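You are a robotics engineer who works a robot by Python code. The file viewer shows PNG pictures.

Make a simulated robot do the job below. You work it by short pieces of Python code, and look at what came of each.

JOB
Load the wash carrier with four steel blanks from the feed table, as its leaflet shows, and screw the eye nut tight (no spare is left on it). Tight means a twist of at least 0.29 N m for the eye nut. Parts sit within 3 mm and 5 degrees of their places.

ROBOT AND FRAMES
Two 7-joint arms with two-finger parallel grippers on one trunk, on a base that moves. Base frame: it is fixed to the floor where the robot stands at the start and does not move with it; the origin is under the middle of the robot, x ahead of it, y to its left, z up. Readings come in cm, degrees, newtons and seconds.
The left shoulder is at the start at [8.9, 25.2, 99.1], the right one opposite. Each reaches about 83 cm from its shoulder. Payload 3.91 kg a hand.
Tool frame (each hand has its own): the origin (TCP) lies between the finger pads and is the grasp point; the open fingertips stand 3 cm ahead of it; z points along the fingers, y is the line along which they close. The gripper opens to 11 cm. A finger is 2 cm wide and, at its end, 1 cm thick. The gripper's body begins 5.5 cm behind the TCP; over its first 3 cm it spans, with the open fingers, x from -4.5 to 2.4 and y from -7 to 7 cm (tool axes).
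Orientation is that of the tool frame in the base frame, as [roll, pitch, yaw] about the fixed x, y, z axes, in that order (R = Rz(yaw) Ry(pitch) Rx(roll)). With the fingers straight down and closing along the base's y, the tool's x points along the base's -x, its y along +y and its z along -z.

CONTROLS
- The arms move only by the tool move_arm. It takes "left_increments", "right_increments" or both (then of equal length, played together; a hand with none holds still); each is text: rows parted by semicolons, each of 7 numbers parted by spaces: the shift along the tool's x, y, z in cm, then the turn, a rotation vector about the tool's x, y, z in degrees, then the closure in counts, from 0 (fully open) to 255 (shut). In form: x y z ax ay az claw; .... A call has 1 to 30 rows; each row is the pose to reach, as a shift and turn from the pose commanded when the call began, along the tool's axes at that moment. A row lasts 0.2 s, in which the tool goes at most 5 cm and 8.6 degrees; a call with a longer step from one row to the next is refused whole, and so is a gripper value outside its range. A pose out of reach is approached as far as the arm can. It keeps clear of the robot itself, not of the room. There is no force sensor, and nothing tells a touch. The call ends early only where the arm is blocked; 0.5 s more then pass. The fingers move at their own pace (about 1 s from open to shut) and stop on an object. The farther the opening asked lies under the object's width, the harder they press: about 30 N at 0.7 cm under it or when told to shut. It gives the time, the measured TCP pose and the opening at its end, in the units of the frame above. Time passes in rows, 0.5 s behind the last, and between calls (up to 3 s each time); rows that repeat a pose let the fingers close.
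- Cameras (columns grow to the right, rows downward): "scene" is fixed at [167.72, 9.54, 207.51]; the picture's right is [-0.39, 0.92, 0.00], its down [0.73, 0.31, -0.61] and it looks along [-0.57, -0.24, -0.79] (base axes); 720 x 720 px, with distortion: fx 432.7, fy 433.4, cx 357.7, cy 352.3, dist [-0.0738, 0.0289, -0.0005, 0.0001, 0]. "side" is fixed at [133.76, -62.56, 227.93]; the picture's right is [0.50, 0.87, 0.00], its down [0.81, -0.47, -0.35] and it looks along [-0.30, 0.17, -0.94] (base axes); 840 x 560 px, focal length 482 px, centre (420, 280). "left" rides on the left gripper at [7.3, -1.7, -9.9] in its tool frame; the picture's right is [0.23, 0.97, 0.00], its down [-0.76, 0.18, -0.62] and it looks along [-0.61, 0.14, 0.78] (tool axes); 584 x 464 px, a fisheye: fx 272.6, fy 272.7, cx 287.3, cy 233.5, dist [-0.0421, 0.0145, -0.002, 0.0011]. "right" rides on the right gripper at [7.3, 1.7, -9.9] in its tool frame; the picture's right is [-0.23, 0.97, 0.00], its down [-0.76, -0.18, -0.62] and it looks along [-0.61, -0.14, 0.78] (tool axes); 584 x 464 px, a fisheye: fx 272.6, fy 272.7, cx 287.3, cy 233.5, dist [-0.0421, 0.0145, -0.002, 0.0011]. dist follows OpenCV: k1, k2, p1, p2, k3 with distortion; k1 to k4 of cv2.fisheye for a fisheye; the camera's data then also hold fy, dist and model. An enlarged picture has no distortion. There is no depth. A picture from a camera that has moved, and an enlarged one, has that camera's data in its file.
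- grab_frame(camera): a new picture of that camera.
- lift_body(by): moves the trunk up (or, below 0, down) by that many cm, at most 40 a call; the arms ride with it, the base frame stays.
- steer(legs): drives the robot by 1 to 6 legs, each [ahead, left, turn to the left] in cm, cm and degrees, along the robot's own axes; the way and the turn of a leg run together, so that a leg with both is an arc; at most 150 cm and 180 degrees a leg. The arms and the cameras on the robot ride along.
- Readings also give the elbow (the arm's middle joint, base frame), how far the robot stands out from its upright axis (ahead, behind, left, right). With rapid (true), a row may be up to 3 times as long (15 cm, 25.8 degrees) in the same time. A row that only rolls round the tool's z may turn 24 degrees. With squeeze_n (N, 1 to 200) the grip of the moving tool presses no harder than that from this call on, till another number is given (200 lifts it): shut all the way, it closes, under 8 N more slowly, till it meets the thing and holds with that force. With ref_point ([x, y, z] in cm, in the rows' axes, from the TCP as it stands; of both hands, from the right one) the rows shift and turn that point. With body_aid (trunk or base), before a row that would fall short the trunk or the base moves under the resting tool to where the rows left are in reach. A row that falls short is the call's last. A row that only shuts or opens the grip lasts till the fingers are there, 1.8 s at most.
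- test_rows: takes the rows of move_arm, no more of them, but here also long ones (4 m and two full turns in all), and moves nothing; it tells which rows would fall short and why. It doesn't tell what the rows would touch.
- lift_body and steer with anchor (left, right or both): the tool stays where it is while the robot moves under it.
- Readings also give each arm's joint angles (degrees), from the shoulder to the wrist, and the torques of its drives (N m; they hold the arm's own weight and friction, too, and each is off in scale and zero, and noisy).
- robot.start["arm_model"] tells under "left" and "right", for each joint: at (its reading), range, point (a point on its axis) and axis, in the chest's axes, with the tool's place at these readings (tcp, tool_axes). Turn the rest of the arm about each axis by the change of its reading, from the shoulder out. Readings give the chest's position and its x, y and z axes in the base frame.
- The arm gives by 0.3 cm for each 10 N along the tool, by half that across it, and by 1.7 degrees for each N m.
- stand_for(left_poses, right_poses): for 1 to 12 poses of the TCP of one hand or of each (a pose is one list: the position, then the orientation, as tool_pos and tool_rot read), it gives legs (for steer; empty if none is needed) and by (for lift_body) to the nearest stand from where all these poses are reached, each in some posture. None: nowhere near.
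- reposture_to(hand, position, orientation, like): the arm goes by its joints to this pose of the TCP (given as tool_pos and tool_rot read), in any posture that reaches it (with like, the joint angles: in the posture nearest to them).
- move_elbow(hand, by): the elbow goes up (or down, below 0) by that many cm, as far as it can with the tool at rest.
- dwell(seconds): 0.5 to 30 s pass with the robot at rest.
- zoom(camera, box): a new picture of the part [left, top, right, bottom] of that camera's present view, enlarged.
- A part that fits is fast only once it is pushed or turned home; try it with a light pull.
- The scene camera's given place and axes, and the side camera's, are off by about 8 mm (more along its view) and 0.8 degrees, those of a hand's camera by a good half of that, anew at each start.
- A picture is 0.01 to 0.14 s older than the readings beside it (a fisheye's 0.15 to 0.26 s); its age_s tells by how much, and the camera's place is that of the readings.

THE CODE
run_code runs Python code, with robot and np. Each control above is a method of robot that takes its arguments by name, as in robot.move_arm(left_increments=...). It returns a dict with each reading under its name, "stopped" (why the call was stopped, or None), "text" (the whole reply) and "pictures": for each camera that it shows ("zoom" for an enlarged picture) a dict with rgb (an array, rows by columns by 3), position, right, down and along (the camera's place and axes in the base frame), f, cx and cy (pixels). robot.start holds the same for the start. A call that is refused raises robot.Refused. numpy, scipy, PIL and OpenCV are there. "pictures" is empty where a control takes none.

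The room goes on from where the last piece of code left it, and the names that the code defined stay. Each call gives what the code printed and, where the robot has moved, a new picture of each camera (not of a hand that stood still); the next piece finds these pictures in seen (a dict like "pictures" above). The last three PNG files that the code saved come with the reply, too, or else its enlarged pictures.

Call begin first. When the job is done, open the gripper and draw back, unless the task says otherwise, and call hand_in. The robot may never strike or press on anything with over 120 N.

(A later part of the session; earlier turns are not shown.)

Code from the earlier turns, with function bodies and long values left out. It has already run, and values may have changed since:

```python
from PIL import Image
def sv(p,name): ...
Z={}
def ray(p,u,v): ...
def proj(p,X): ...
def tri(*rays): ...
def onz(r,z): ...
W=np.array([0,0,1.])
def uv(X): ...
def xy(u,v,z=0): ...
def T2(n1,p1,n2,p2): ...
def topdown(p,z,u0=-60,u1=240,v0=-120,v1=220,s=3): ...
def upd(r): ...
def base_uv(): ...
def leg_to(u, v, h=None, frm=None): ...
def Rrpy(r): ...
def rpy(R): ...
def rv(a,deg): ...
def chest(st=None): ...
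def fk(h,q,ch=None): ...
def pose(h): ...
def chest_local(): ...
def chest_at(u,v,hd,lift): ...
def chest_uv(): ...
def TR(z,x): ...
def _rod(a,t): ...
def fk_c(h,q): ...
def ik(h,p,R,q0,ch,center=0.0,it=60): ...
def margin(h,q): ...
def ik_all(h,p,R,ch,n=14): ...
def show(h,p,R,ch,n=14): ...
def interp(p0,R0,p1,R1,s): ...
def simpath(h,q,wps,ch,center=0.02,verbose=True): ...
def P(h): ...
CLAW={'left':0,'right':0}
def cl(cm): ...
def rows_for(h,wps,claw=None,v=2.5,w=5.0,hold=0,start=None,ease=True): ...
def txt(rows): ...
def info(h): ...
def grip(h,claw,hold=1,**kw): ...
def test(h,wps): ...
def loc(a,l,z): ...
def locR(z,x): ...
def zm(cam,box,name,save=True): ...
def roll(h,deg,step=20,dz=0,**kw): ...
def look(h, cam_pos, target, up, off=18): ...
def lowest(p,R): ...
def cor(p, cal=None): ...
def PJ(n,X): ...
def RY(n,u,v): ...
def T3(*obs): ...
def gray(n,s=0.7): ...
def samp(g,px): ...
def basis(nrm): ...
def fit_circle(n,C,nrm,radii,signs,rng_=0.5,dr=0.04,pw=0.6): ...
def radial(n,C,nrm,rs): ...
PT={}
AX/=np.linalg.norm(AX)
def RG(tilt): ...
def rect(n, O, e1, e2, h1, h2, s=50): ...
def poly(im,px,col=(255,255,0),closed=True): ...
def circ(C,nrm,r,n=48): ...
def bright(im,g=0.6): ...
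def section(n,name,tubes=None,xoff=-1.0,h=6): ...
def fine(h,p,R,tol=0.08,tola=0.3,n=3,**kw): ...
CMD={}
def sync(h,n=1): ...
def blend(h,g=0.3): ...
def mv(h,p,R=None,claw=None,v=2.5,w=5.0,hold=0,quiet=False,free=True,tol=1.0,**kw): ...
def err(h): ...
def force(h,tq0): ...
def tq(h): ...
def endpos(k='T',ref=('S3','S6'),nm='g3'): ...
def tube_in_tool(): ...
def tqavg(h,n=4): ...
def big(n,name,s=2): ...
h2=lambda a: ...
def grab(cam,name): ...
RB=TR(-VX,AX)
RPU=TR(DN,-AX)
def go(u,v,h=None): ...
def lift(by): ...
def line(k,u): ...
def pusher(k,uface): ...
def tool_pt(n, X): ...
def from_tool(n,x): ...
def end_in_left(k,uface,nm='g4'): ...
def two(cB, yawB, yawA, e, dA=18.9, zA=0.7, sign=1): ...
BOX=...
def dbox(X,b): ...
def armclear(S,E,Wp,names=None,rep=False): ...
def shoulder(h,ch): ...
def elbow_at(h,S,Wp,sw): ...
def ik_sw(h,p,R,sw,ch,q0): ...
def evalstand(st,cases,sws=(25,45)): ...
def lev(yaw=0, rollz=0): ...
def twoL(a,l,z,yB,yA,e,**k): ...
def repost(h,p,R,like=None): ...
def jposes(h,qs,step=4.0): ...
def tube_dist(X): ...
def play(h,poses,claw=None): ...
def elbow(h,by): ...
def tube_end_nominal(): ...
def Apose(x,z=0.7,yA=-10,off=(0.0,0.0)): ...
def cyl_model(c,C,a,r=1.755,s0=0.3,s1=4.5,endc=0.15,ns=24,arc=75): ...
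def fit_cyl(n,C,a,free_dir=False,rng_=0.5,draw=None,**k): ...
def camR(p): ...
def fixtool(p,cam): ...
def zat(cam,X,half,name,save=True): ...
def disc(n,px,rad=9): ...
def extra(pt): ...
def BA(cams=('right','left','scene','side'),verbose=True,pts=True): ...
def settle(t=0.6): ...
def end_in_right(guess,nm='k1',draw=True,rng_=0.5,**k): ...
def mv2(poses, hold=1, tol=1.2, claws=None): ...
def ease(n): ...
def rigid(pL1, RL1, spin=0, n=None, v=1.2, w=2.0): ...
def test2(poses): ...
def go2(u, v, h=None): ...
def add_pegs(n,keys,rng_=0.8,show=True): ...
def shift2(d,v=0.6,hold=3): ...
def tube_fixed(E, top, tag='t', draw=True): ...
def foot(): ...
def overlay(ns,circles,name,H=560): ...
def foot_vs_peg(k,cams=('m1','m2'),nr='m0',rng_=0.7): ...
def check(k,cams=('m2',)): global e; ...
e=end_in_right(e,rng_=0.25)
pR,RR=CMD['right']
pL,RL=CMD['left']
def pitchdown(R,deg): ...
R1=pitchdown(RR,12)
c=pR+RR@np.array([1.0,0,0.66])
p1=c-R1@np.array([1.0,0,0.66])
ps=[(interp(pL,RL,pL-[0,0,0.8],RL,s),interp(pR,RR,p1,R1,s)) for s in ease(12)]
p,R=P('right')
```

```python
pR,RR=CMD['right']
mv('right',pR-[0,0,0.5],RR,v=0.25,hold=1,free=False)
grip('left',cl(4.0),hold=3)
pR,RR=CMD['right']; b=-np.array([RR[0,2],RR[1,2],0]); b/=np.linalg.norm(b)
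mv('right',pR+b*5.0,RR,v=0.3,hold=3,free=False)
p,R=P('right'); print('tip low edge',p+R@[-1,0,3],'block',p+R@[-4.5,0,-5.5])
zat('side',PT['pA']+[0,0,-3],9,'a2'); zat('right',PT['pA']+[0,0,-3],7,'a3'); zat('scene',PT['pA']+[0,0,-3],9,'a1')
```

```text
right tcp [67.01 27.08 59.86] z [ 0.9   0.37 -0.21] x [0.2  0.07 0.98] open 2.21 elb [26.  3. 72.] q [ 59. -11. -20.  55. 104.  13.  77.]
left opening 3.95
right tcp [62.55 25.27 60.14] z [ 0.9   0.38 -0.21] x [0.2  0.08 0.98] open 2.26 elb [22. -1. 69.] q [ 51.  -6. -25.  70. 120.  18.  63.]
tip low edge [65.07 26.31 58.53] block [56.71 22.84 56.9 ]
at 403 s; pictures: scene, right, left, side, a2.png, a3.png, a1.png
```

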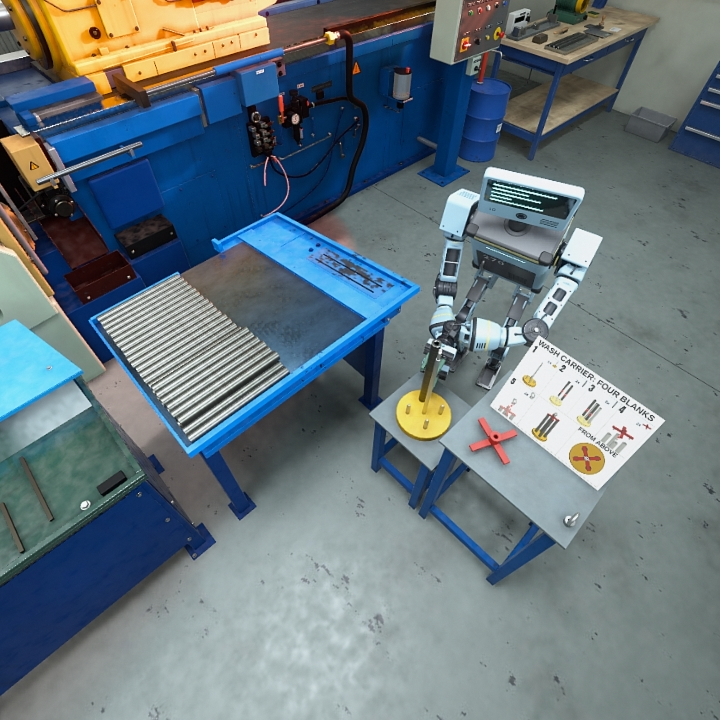

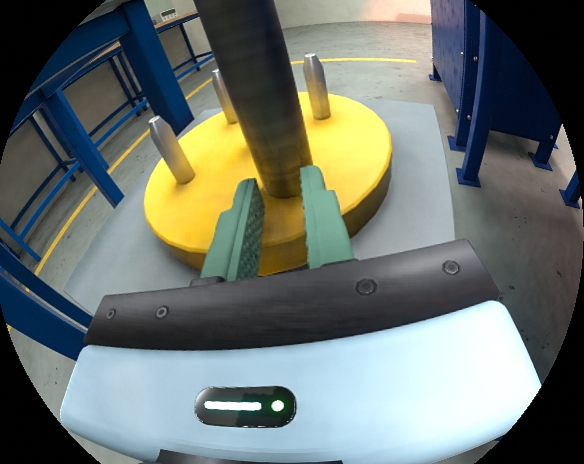

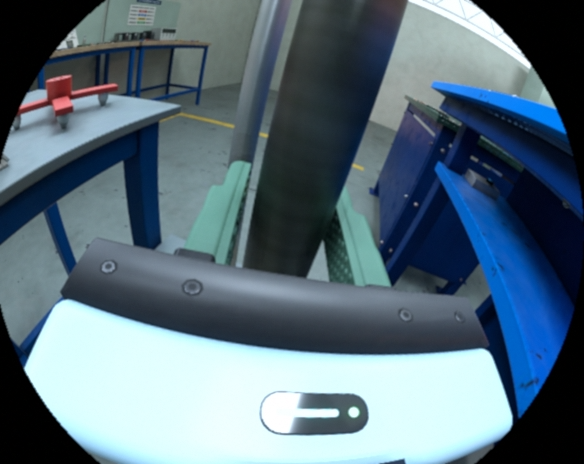

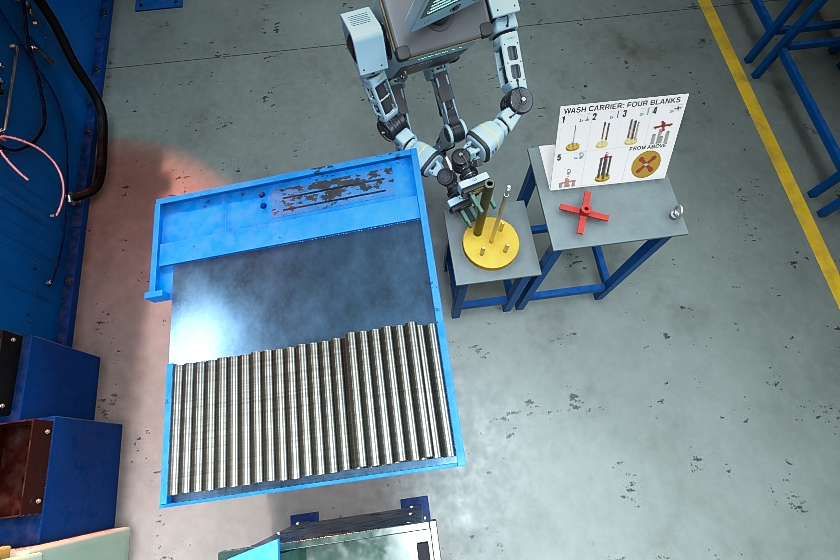

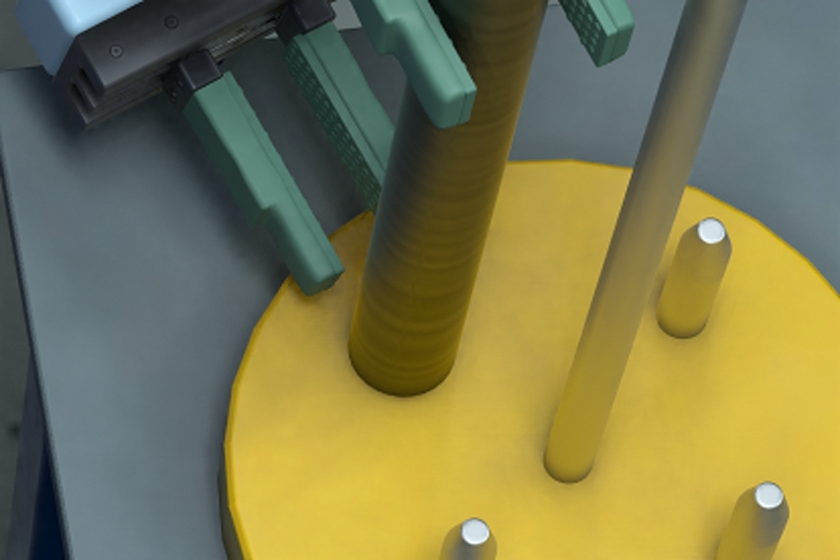

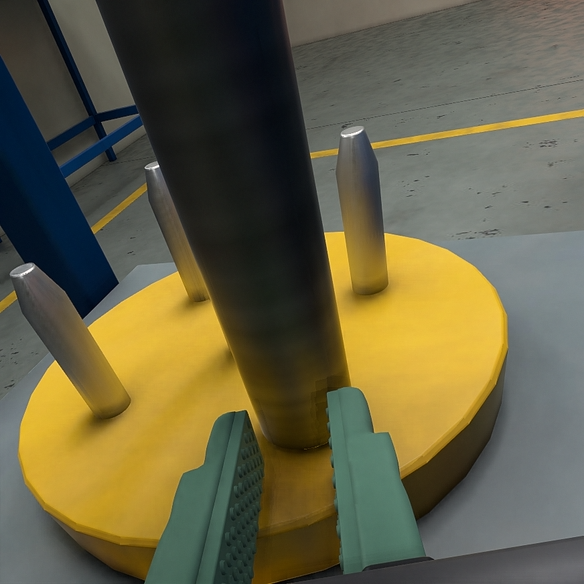

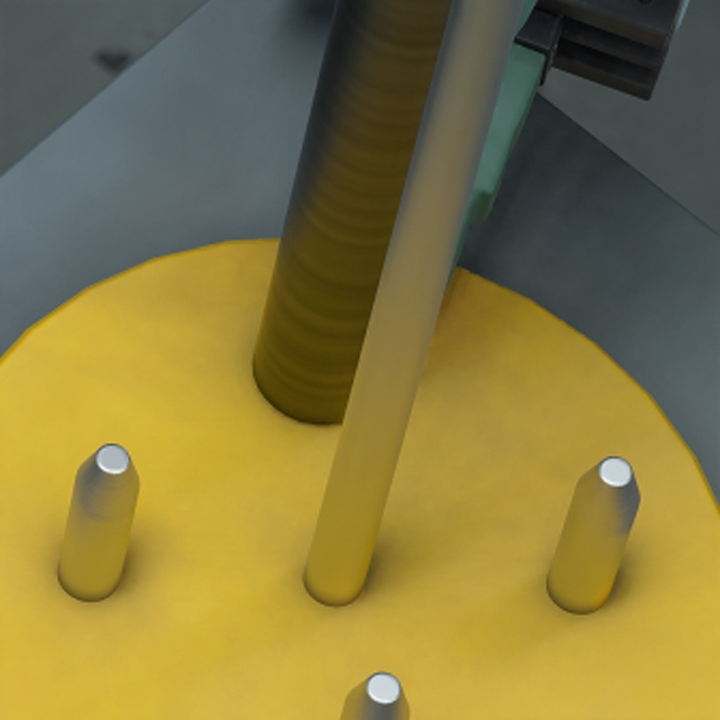

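```python
grip('left',cl(4.5),hold=2); sync('left'); sync('right')
pL,RL=CMD['left']
mv('left',pL-RL[:,2]*7,RL,v=1.0,hold=1)
pR,RR=CMD['right']
mv('right',pR+b*2+[0,0,3],RR,v=1.0,hold=1)
u,v_,hd=base_uv()
go(u-28*np.cos(np.radians(hd)),v_-28*np.sin(np.radians(hd))+6,hd)
settle()
info('left');info('right')
zat('side',PT['pA']+[0,0,14],24,'a2'); zat('scene',PT['pA']+[0,0,14],24,'a1')
```

```text
left opening 4.5
left tcp [60.62 25.39 80.26] z [ 0.96  0.29 -0.01] x [0.01 0.   1.  ] open 4.5 elb [28. 47. 82.] q [ 94.   5. -86.  86. -32. -84. -88.]
right tcp [60.53 24.42 63.15] z [ 0.9   0.37 -0.21] x [0.2  0.08 0.98] open 2.26 elb [21. -3. 68.] q [ 48.  -2. -31.  82. 132.  26.  54.]
base uv [-29.3  14.6  12.9] [67.1, 32.0, 31.8, 31.5]
left tcp [33.27 25.05 80.05] z [ 0.96  0.29 -0.  ] x [0. 0. 1.] open 4.5 elb [ 1. 47. 82.] q [ 94.   5. -86.  85. -32. -84. -88.]
right tcp [33.08 24.49 63.15] z [ 0.9   0.37 -0.21] x [0.2  0.08 0.98] open 2.26 elb [-6. -4. 68.] q [ 48.  -2. -30.  82. 132.  26.  54.]
at 410 s; pictures: scene, right, left, side, a2.png, a1.png
```

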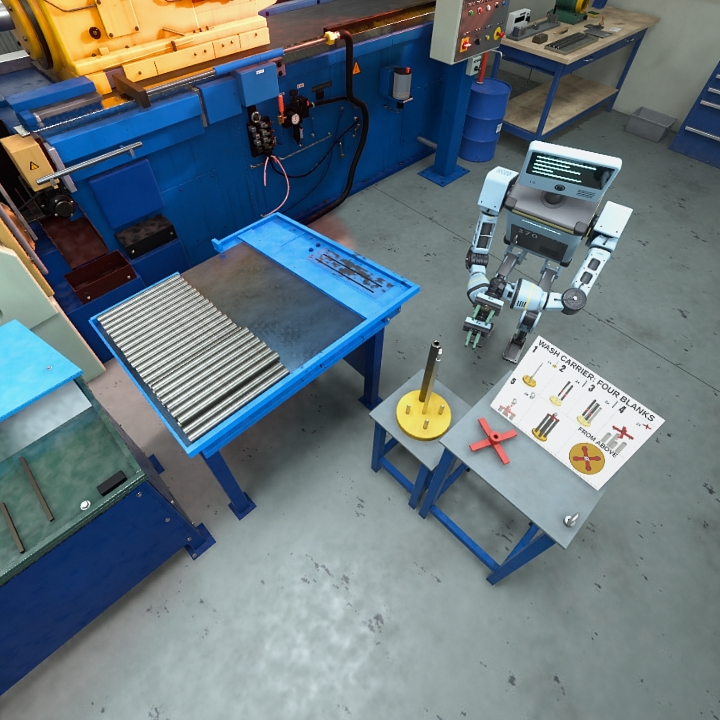

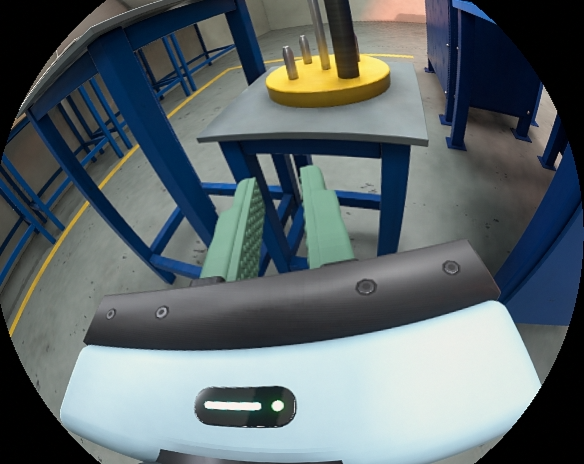

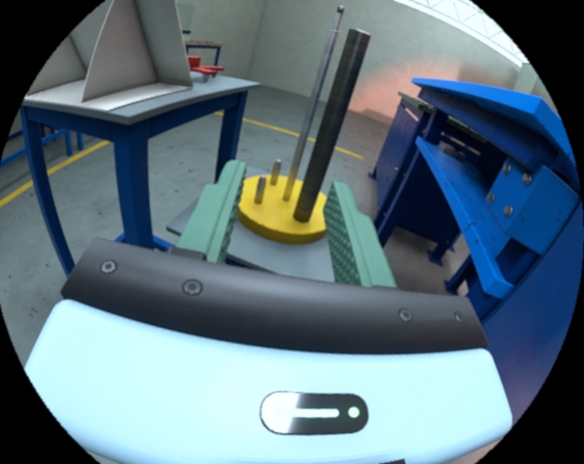

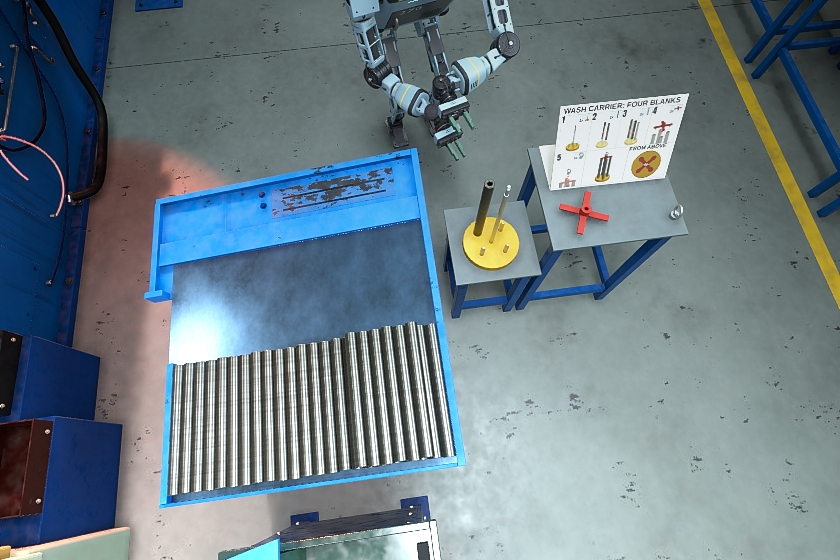

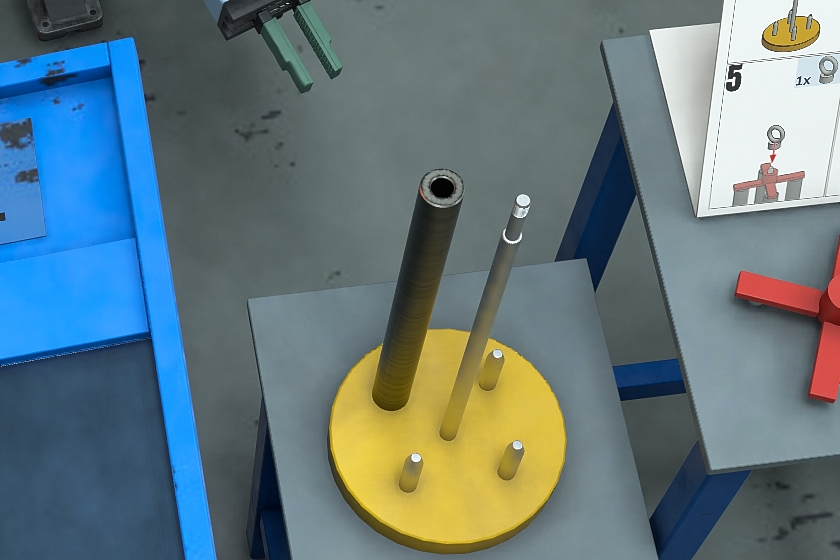

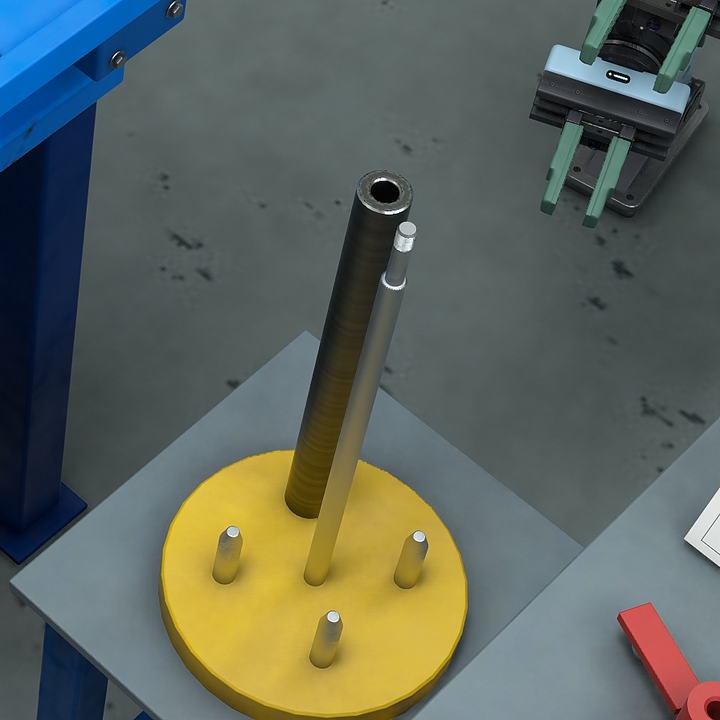

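```python
go(-34,14.5,-40)
mv('right',loc(55,-24,78),lev(5,90),v=3,w=6,hold=1)
mv('left',loc(57,14,90),lev(4,0),v=3,w=6,hold=1)
go(-34,14.5,-90)
print(np.round(fk('right',np.array([107,37,-113,63,-76,75,112.]),chest_uv())[0]-loc(0,0,0),1))
for q in ([48,48,-17,108,111,33,-2],[50,55,-20,108,-70,32,110],[90,40,-90,95,-76,60,112]):
    p,R,pts,_=fk('right',np.array(q,float),chest_uv()); print(q,rv(W,90)@(p-loc(0,0,0)),rv(W,90)@R[:,2],rv(W,90)@R[:,0])
```

```text
base uv [-34.4  14.3 -40. ] [67.1, 32.0, 31.8, 31.5]
right tcp [ -7.63 -39.5   78.18] z [ 0.82 -0.57 -0.  ] x [0. 0. 1.] open 2.26 elb [-53. -23.  71.] q [ 33.  29. -19. 125. 151.  33.  52.]
left tcp [ 18.09 -11.59  90.01] z [ 0.81 -0.59  0.  ] x [0.59 0.81 0.  ] open 4.5 elb [13. 26. 77.] q [ 73.  29. -54. 128. -31. -80. -29.]
base uv [-34.   14.5 -90.1] [59.9, 32.0, 46.5, 47.7]
[-33.8 -50.2  54.3]
[48, 48, -17, 108, 111, 33, -2] [ 62.18 -40.52  90.56] [ 0.9  -0.1   0.43] [ 0.26  0.91 -0.33]
[50, 55, -20, 108, -70, 32, 110] [ 56.52 -25.92  80.26] [ 0.6   0.77 -0.2 ] [ 0.1  -0.32 -0.94]
[90, 40, -90, 95, -76, 60, 112] [ 39.86 -10.84  58.22] [-0.4   0.53 -0.75] [ 0.18 -0.76 -0.63]
at 422 s; pictures: scene, right, left, side
```

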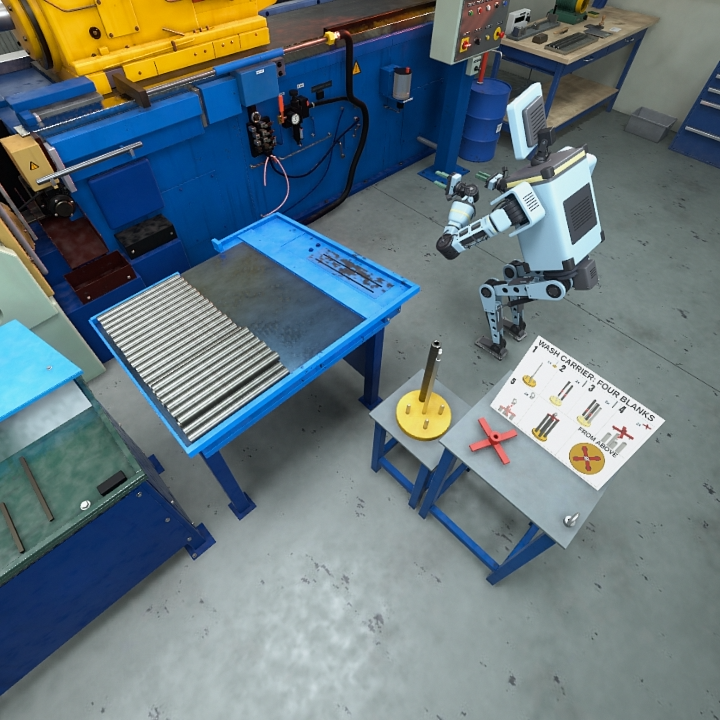

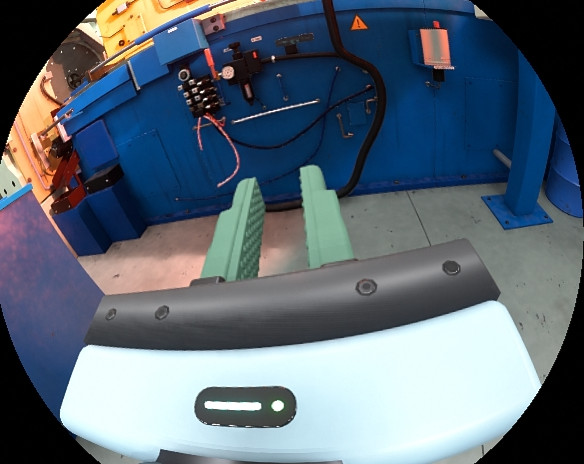

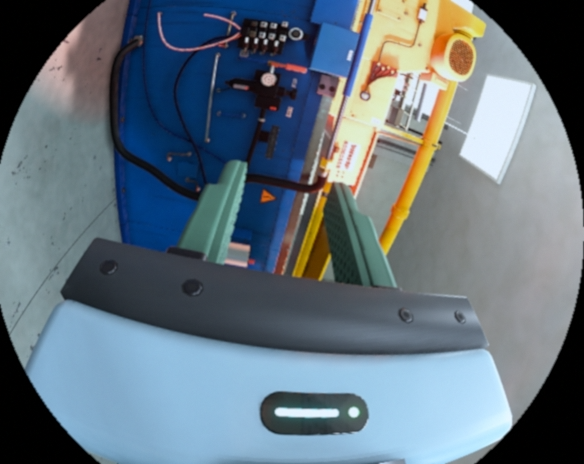

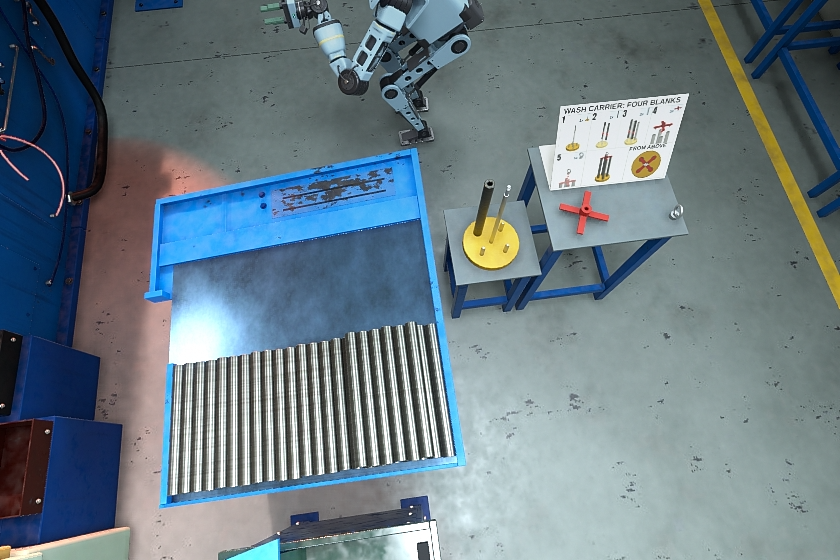

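```python
for wp in [(-32,90),(-32,168),(40,168),(110,168),(160,168),(165,100)]:
    r=go(wp[0],wp[1],-90)
    if r.get('stopped'): print(r['text'][:300]); break
settle()
print(BOX)
```

```text
base uv [-31.9  89.9 -90.2] [59.9, 32.1, 46.6, 47.7]
base uv [-31.9 168.7 -89.6] [60.0, 32.0, 46.6, 47.7]
base uv [ 39.5 166.5 -91.2] [59.9, 32.0, 46.6, 47.7]
base uv [110.5 168.6 -89.8] [59.9, 32.0, 46.6, 47.7]
base uv [160.2 168.8 -89.3] [59.9, 32.0, 46.6, 47.6]
base uv [164.4 100.  -90.2] [60.0, 32.0, 46.6, 47.7]
{'t2': ([46.6, 47, 0], [88.6, 94, 78.5]), 'leaf': ([47, 50, 78], [69, 94, 104]), 'feed': ([50, -90, 84], [150.5, 6.3, 95]), 'feedlow': ([52, -90, 0], [149, -3, 85]), 'stand': ([56, 15, 0], [90, 47, 56.5])}
at 454 s; pictures: scene, right, left, side
```

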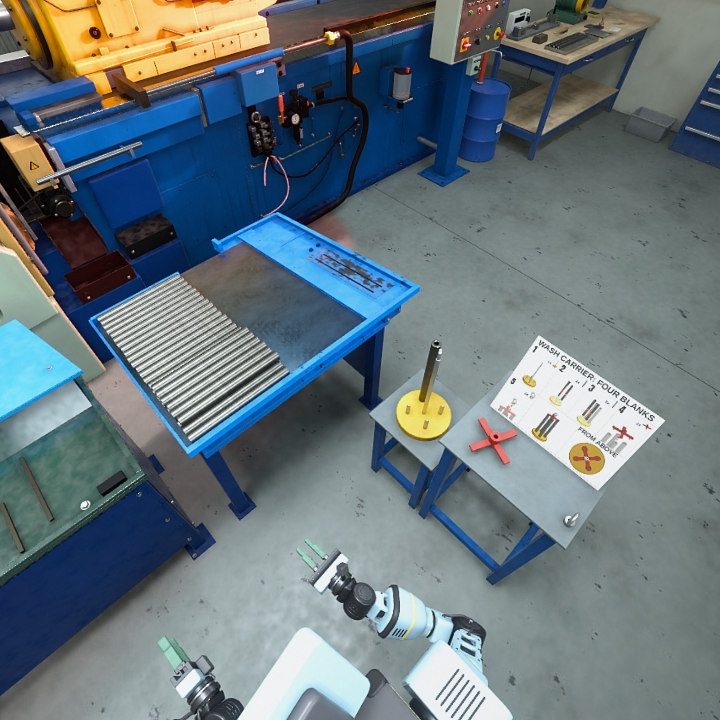

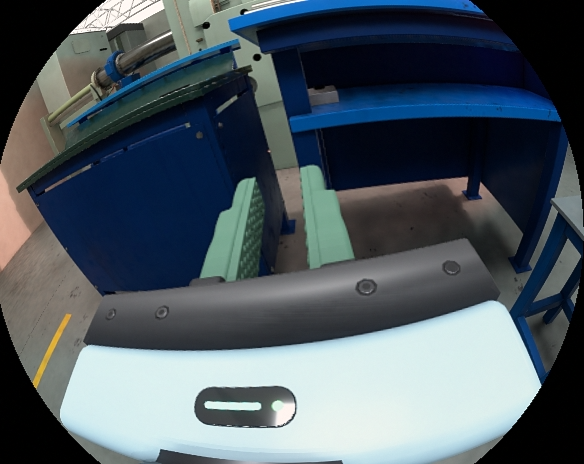

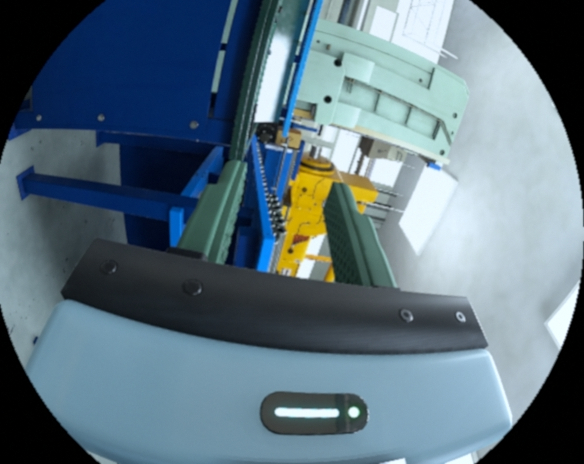

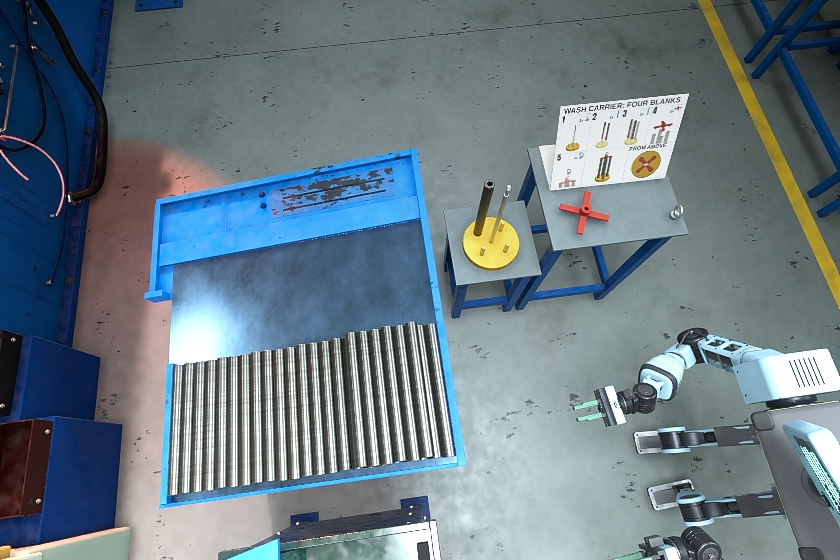

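```python
lift(24); info('left'); info('right')
ch=chest_uv()
pt=loc(48,-26,114)
show('right',pt,RPU,ch,n=20)
print('plan at the table:'); show('right',pusher('S1',110),RPU,chest_at(138,42,-90,24),n=20)
zat('scene',PT['S2']+[0,0,0],14,'a1'); zat('side',PT['S2']+[0,0,0],14,'a2'); zat('side',PT['S2f'],14,'a3')
print({k:PT[k] for k in PT if k[0] in 'ST'})
```

```text
chest z 125.12 [-50.1, 1.4]
left tcp [178.67  42.98 113.94] z [ 0.07 -1.    0.  ] x [1.   0.07 0.  ] open 4.5 elb [198.  79.  99.] q [ 43.  18. -40. 114. -31. -64. -38.]
right tcp [140.66  45.03 101.93] z [ 0.09 -1.   -0.  ] x [-0. -0.  1.] open 2.26 elb [124.  90.  96.] q [ 21.  30. -25. 111. 150.  31.  59.]
    [116.  47. -97.  97. -79.  93. 138.] m 22 elb [117.  74. 131.] wr [138.  52. 133.]
    [109.  47. -88.  97.  97. -97. -41.] m 18 elb [117.  74. 129.] wr [138.  52. 133.]
    [-43. 139.  52.  97. 116. -76. -47.] m 8 elb [120.  76. 139.] wr [138.  52. 133.]
    [-38. 143.  44.  97. -59.  71. 130.] m 4 elb [121.  76. 141.] wr [138.  52. 133.]
plan at the table:
    [ 96.  54. -91. 104. -96.  84. 140.] m 31 elb [ 88.  18. 121.] wr [109.  -4. 118.]
    [ 92.  54. -86. 104.  82. -87. -41.] m 28 elb [ 88.  18. 120.] wr [109.  -4. 118.]
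    [-51. 136.  43. 104. 103. -59. -42.] m 11 elb [ 91.  16. 133.] wr [109.  -4. 118.]
    [-48. 139.  37. 104. -73.  55. 137.] m 8 elb [ 92.  15. 134.] wr [109.  -4. 118.]
{'S1': array([111.33,  -4.16,  96.38]), 'S2': array([111.77,  -7.61,  95.88]), 'S3': array([111.4 , -11.07,  95.39]), 'S4': array([111.75, -14.52,  94.9 ]), 'S5': array([111.7 , -17.99,  94.41]), 'S6': array([111.49, -21.46,  93.92]), 'T': array([111.7 , -16.69,  97.63]), 'S1f': array([147.17,  -3.87,  96.36]), 'S2f': array([147.62,  -7.32,  95.87]), 'S3f': array([147.25, -10.77,  95.38]), 'S4f': array([147.59, -14.23,  94.88]), 'S5f': array([147.54, -17.7 ,  94.39]), 'S6f': array([147.33, -21.16,  93.91]), 'Tf': array([147.54, -16.39,  97.62]), 'T2': array([107.53, -16.76,  97.55])}
at 457 s; pictures: scene, right, left, side, a1.png, a2.png, a3.png
```

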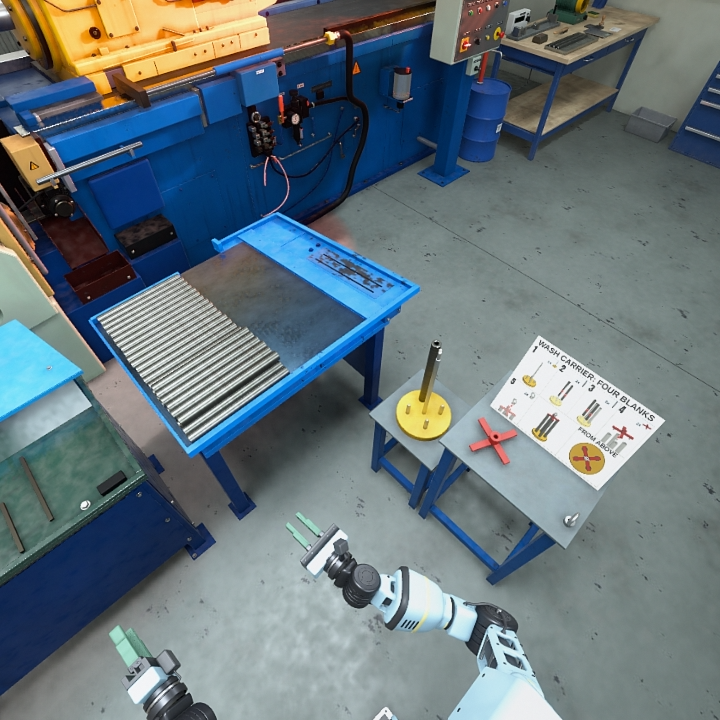

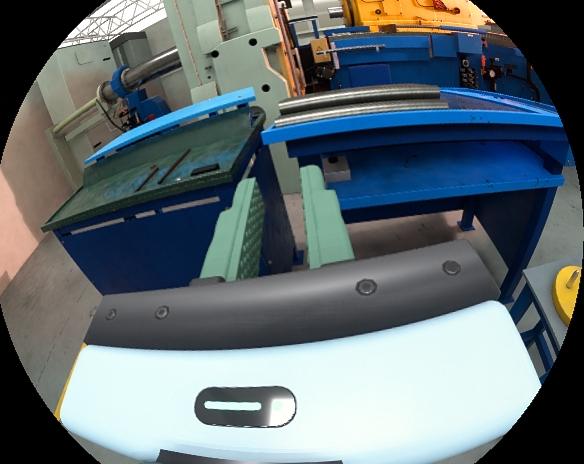

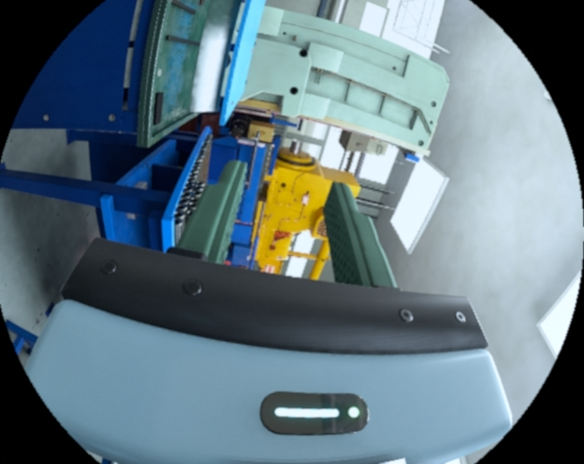

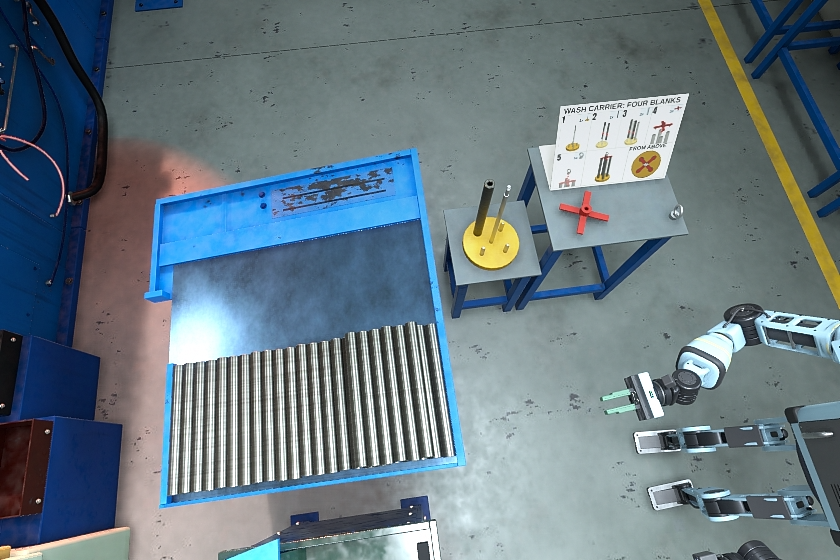

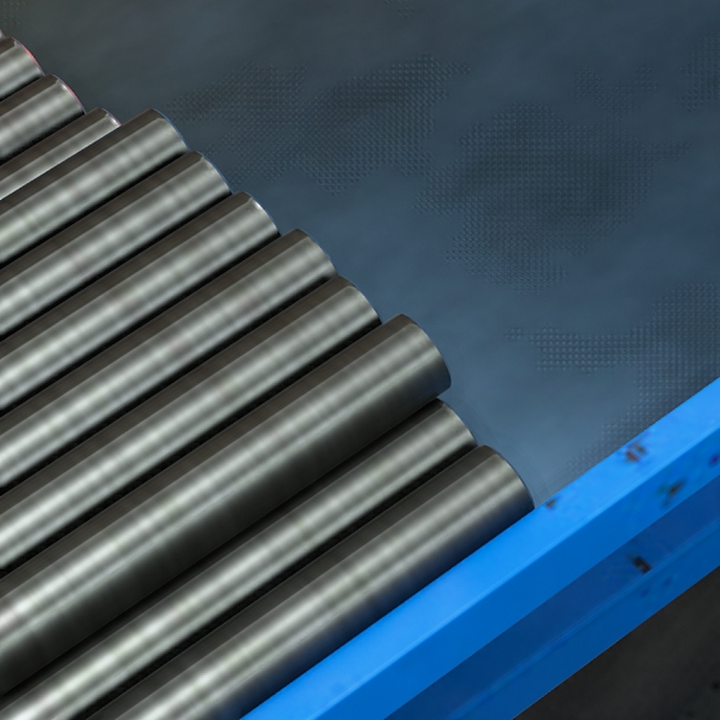

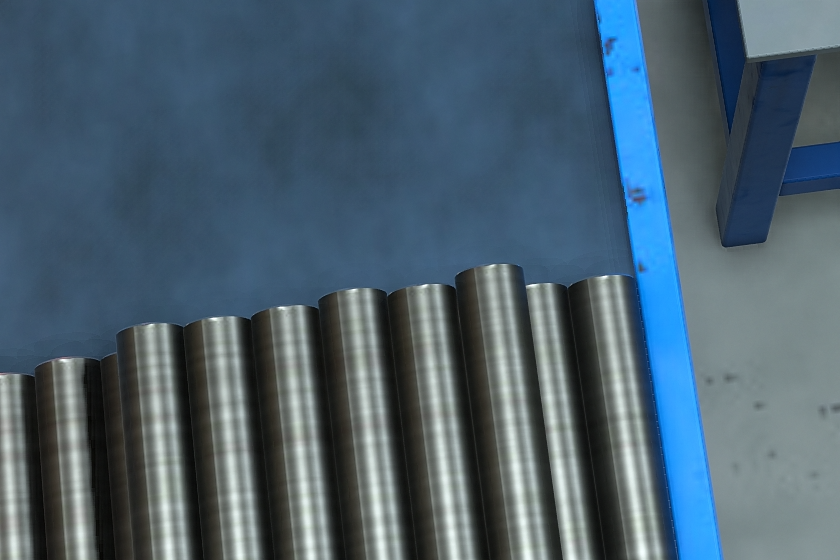

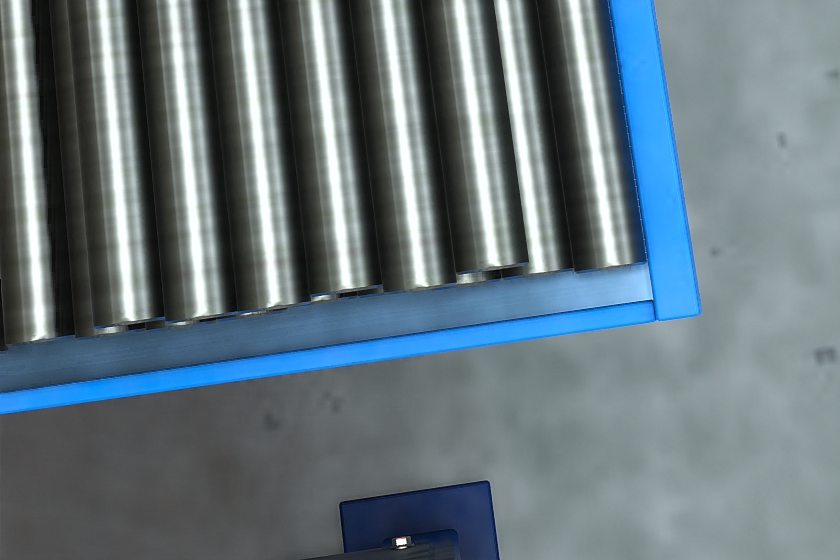

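```python
grip('right',255,hold=2)
pt=loc(52,-28,110)
try:
    repost('right',pt,RPU,like=[100,45,-90,95,-80,85,135])
except Exception as ex: print('refused',ex)
```

```text
right opening 0.0
(array([-0.06,  0.01,  0.09]), array([-0.1 ,  0.1 ,  0.14]))
right tcp [136.21  48.09 110.09] z [-0. -0. -1.] x [-1.   -0.01  0.  ] open 0.0 elb [118.  73. 128.] q [108.  45. -95.  87. -85.  91. 131.]
at 465 s; pictures: scene, right, side
```

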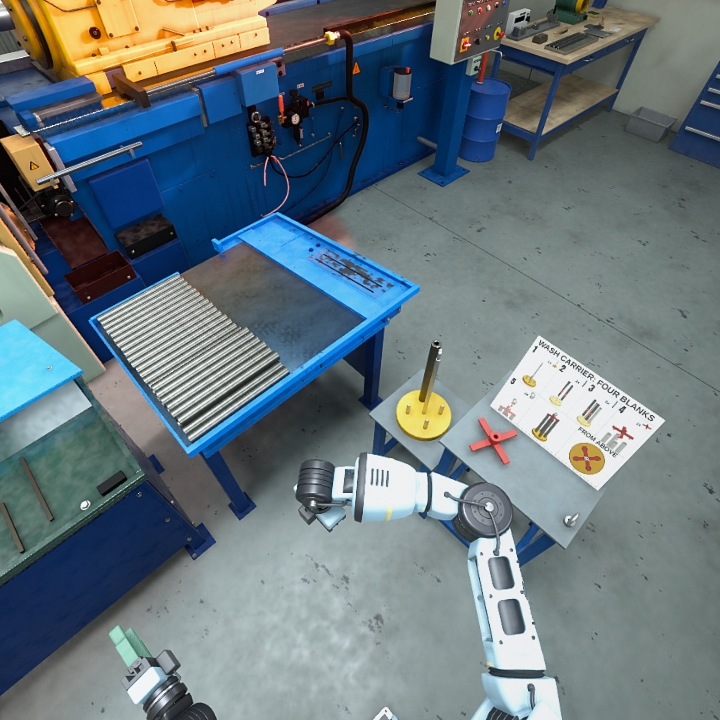

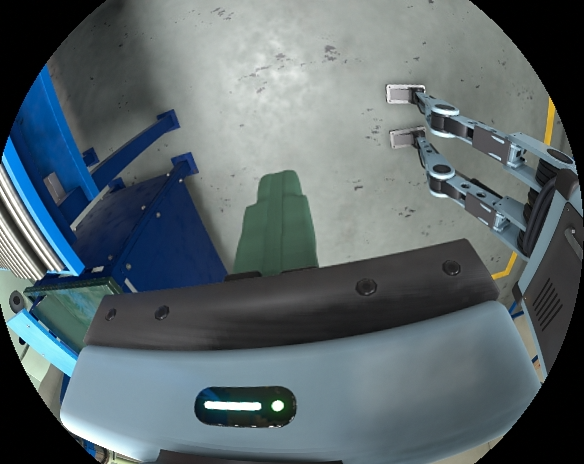

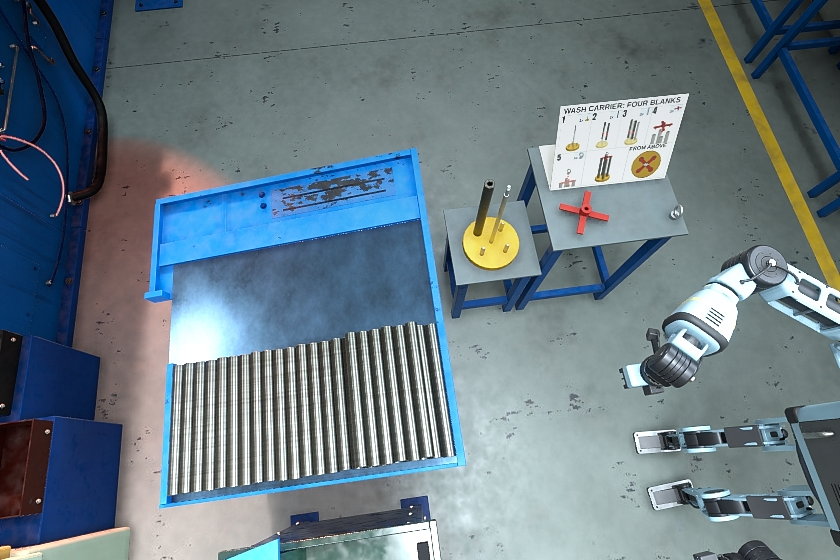

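```python
def setup_pick(k,bv):
    mv('left',loc(56,20,112),TR(rv(W,base_uv()[2])@[1,0,0],rv(W,base_uv()[2])@[0,1,0]),claw=cl(6),v=3,w=6,hold=1,quiet=True)
    go(140,80,-90); go(138,bv,-90); settle()
    pB=line(k,157.5)
    mv('left',pB+[1,0,12],RB,claw=cl(6),v=3,w=5,hold=1)
    mv('right',pusher(k,PT[k][0]-2.0)+[0,0,9],RPU,v=3,hold=2)
    mv('left',pB+[1,0,0],RB,v=1.5,hold=2)
    mv('left',pB,RB,v=0.5,hold=3)
setup_pick('S1',54)
end_in_left('S1',PT['S1'][0])
zat('right',PT['S1'],6,'a3')
im=Z['a3']['rgb'].copy()
for kk in('S1','S2'):
    for r in(0.9,1.75): poly(im,PJ('a3',circ(PT[kk],AX,r)))
Image.fromarray(im).save('a3.png')
```

```text
base uv [140.3  80.1 -90. ] [58.9, 28.0, 47.4, 53.6]
base uv [138.   54.5 -89.8] [59.0, 28.0, 47.4, 53.5]
left tcp [158.58  -3.61 108.56] z [ 0.01 -1.    0.  ] x [ 1.    0.01 -0.  ] open 5.96 elb [177.  37.  99.] q [ 36.  28. -35. 111. -28. -49. -31.]
right tcp [108.18  -4.14 107.64] z [-0.  0. -1.] x [-1.   -0.01  0.  ] open 0.0 elb [ 96.  24. 127.] q [105.  36. -95.  65. -86.  89. 118.]
left tcp [158.46  -3.62  96.39] z [ 0.01 -1.   -0.  ] x [ 1.    0.01 -0.  ] open 5.96 elb [173.  42.  95.] q [ 25.  21. -32.  96. -52. -34. -14.]
left tcp [157.57  -3.68  96.34] z [ 0.01 -1.   -0.  ] x [ 1.    0.01 -0.  ] open 5.96 elb [173.  42.  95.] q [ 26.  20. -32.  96. -53. -34. -14.]
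end in tool [-9.83  0.11  0.32] du 0.6000000000000002
at 478 s; pictures: scene, right, left, side, g4.png, a3.png
```

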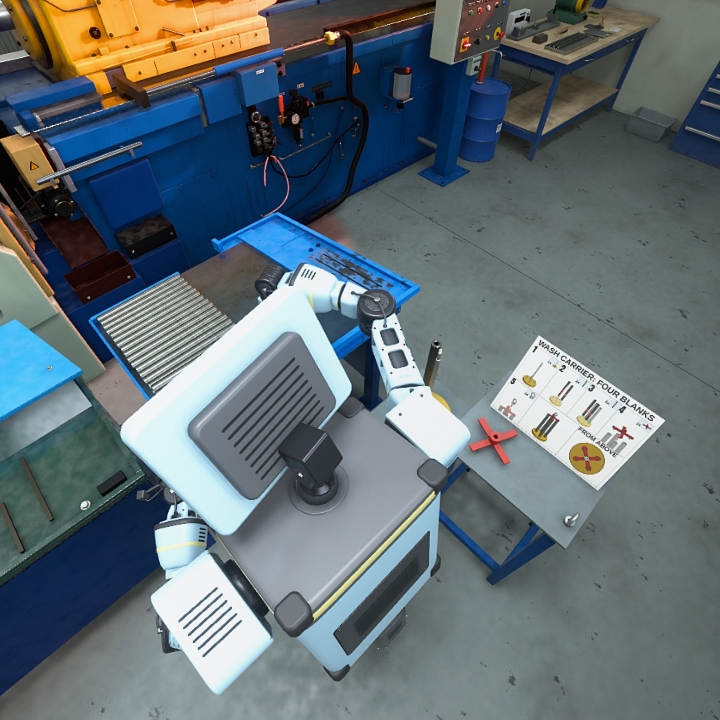

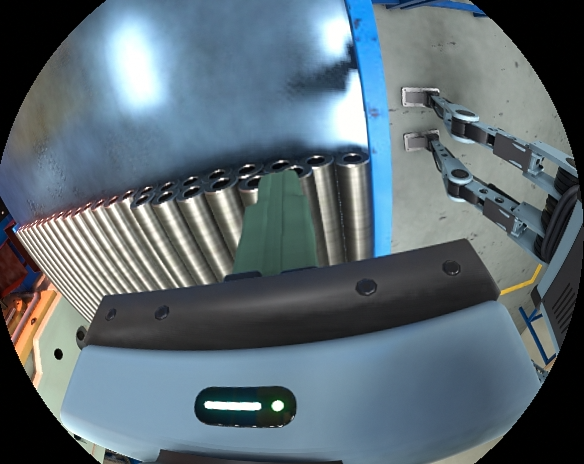

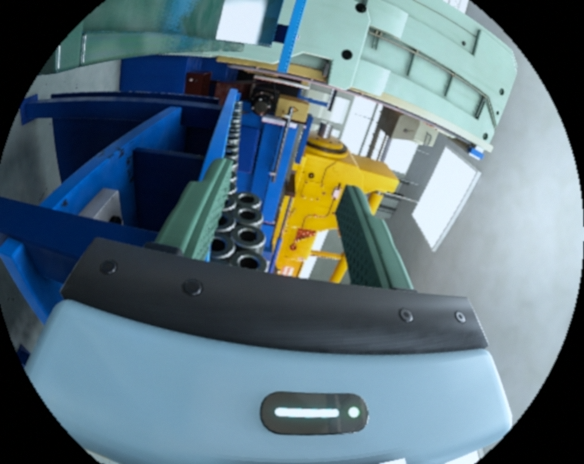

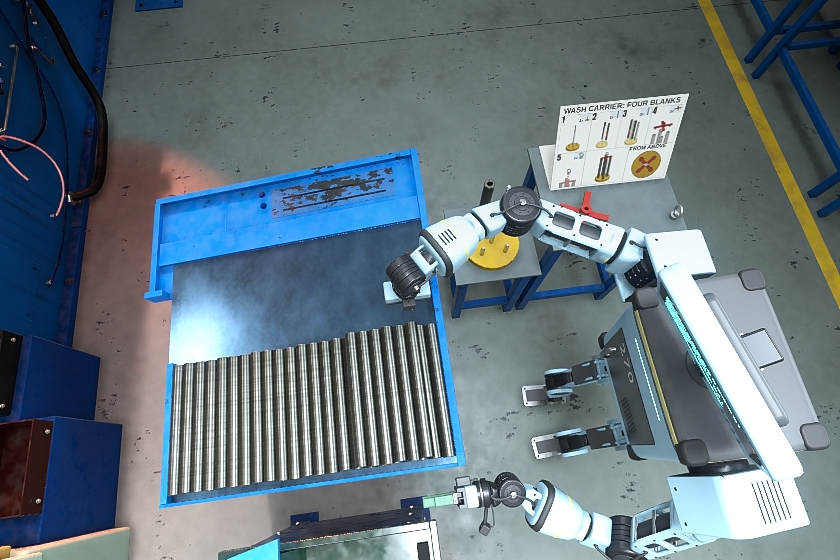

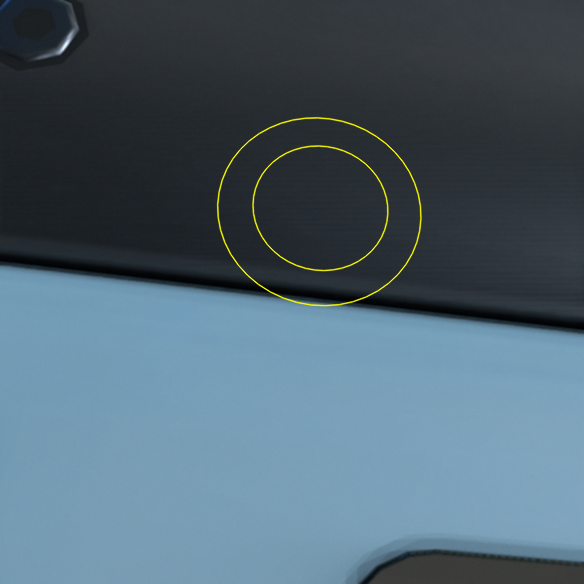

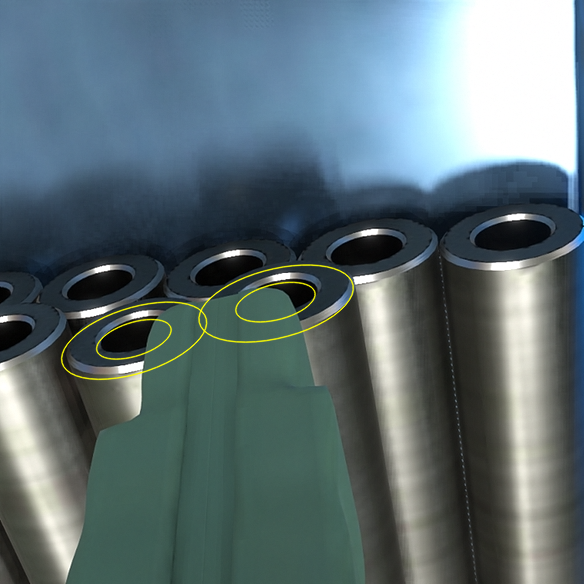

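```python
def push_a(k):
    mv('right',pusher(k,PT[k][0]-2.0)+[0,0,0.15],RPU,v=1.5,hold=2)
    mv('right',pusher(k,PT[k][0]+1.0)+[0,0,0.15],RPU,v=0.5,hold=1)
    mv('right',pusher(k,123.5)+[0,0,0.15],RPU,v=0.8,hold=3)
    return end_in_left(k,123.5)
push_a('S1')
zat('side',line('S1',130),26,'a2')
```

```text
right tcp [108.19  -4.3   98.63] z [-0.  0. -1.] x [-1.   -0.01  0.  ] open 0.0 elb [ 97.  24. 123.] q [ 96.  35. -96.  63. -89.  81. 118.]
right tcp [111.33  -4.28  98.71] z [-0. -0. -1.] x [-1.   -0.01  0.  ] open 0.0 elb [ 97.  23. 122.] q [ 96.  32. -96.  64. -90.  81. 122.]
right tcp [122.3   -4.23  98.83] z [-0.  0. -1.] x [-1.   -0.01  0.  ] open 0.0 elb [104.  21. 122.] q [ 96.  20. -96.  61. -90.  82. 131.]
end in tool [1.61 0.04 0.6 ] du -0.1499999999999999
at 485 s; pictures: scene, right, side, g4.png, a2.png
```

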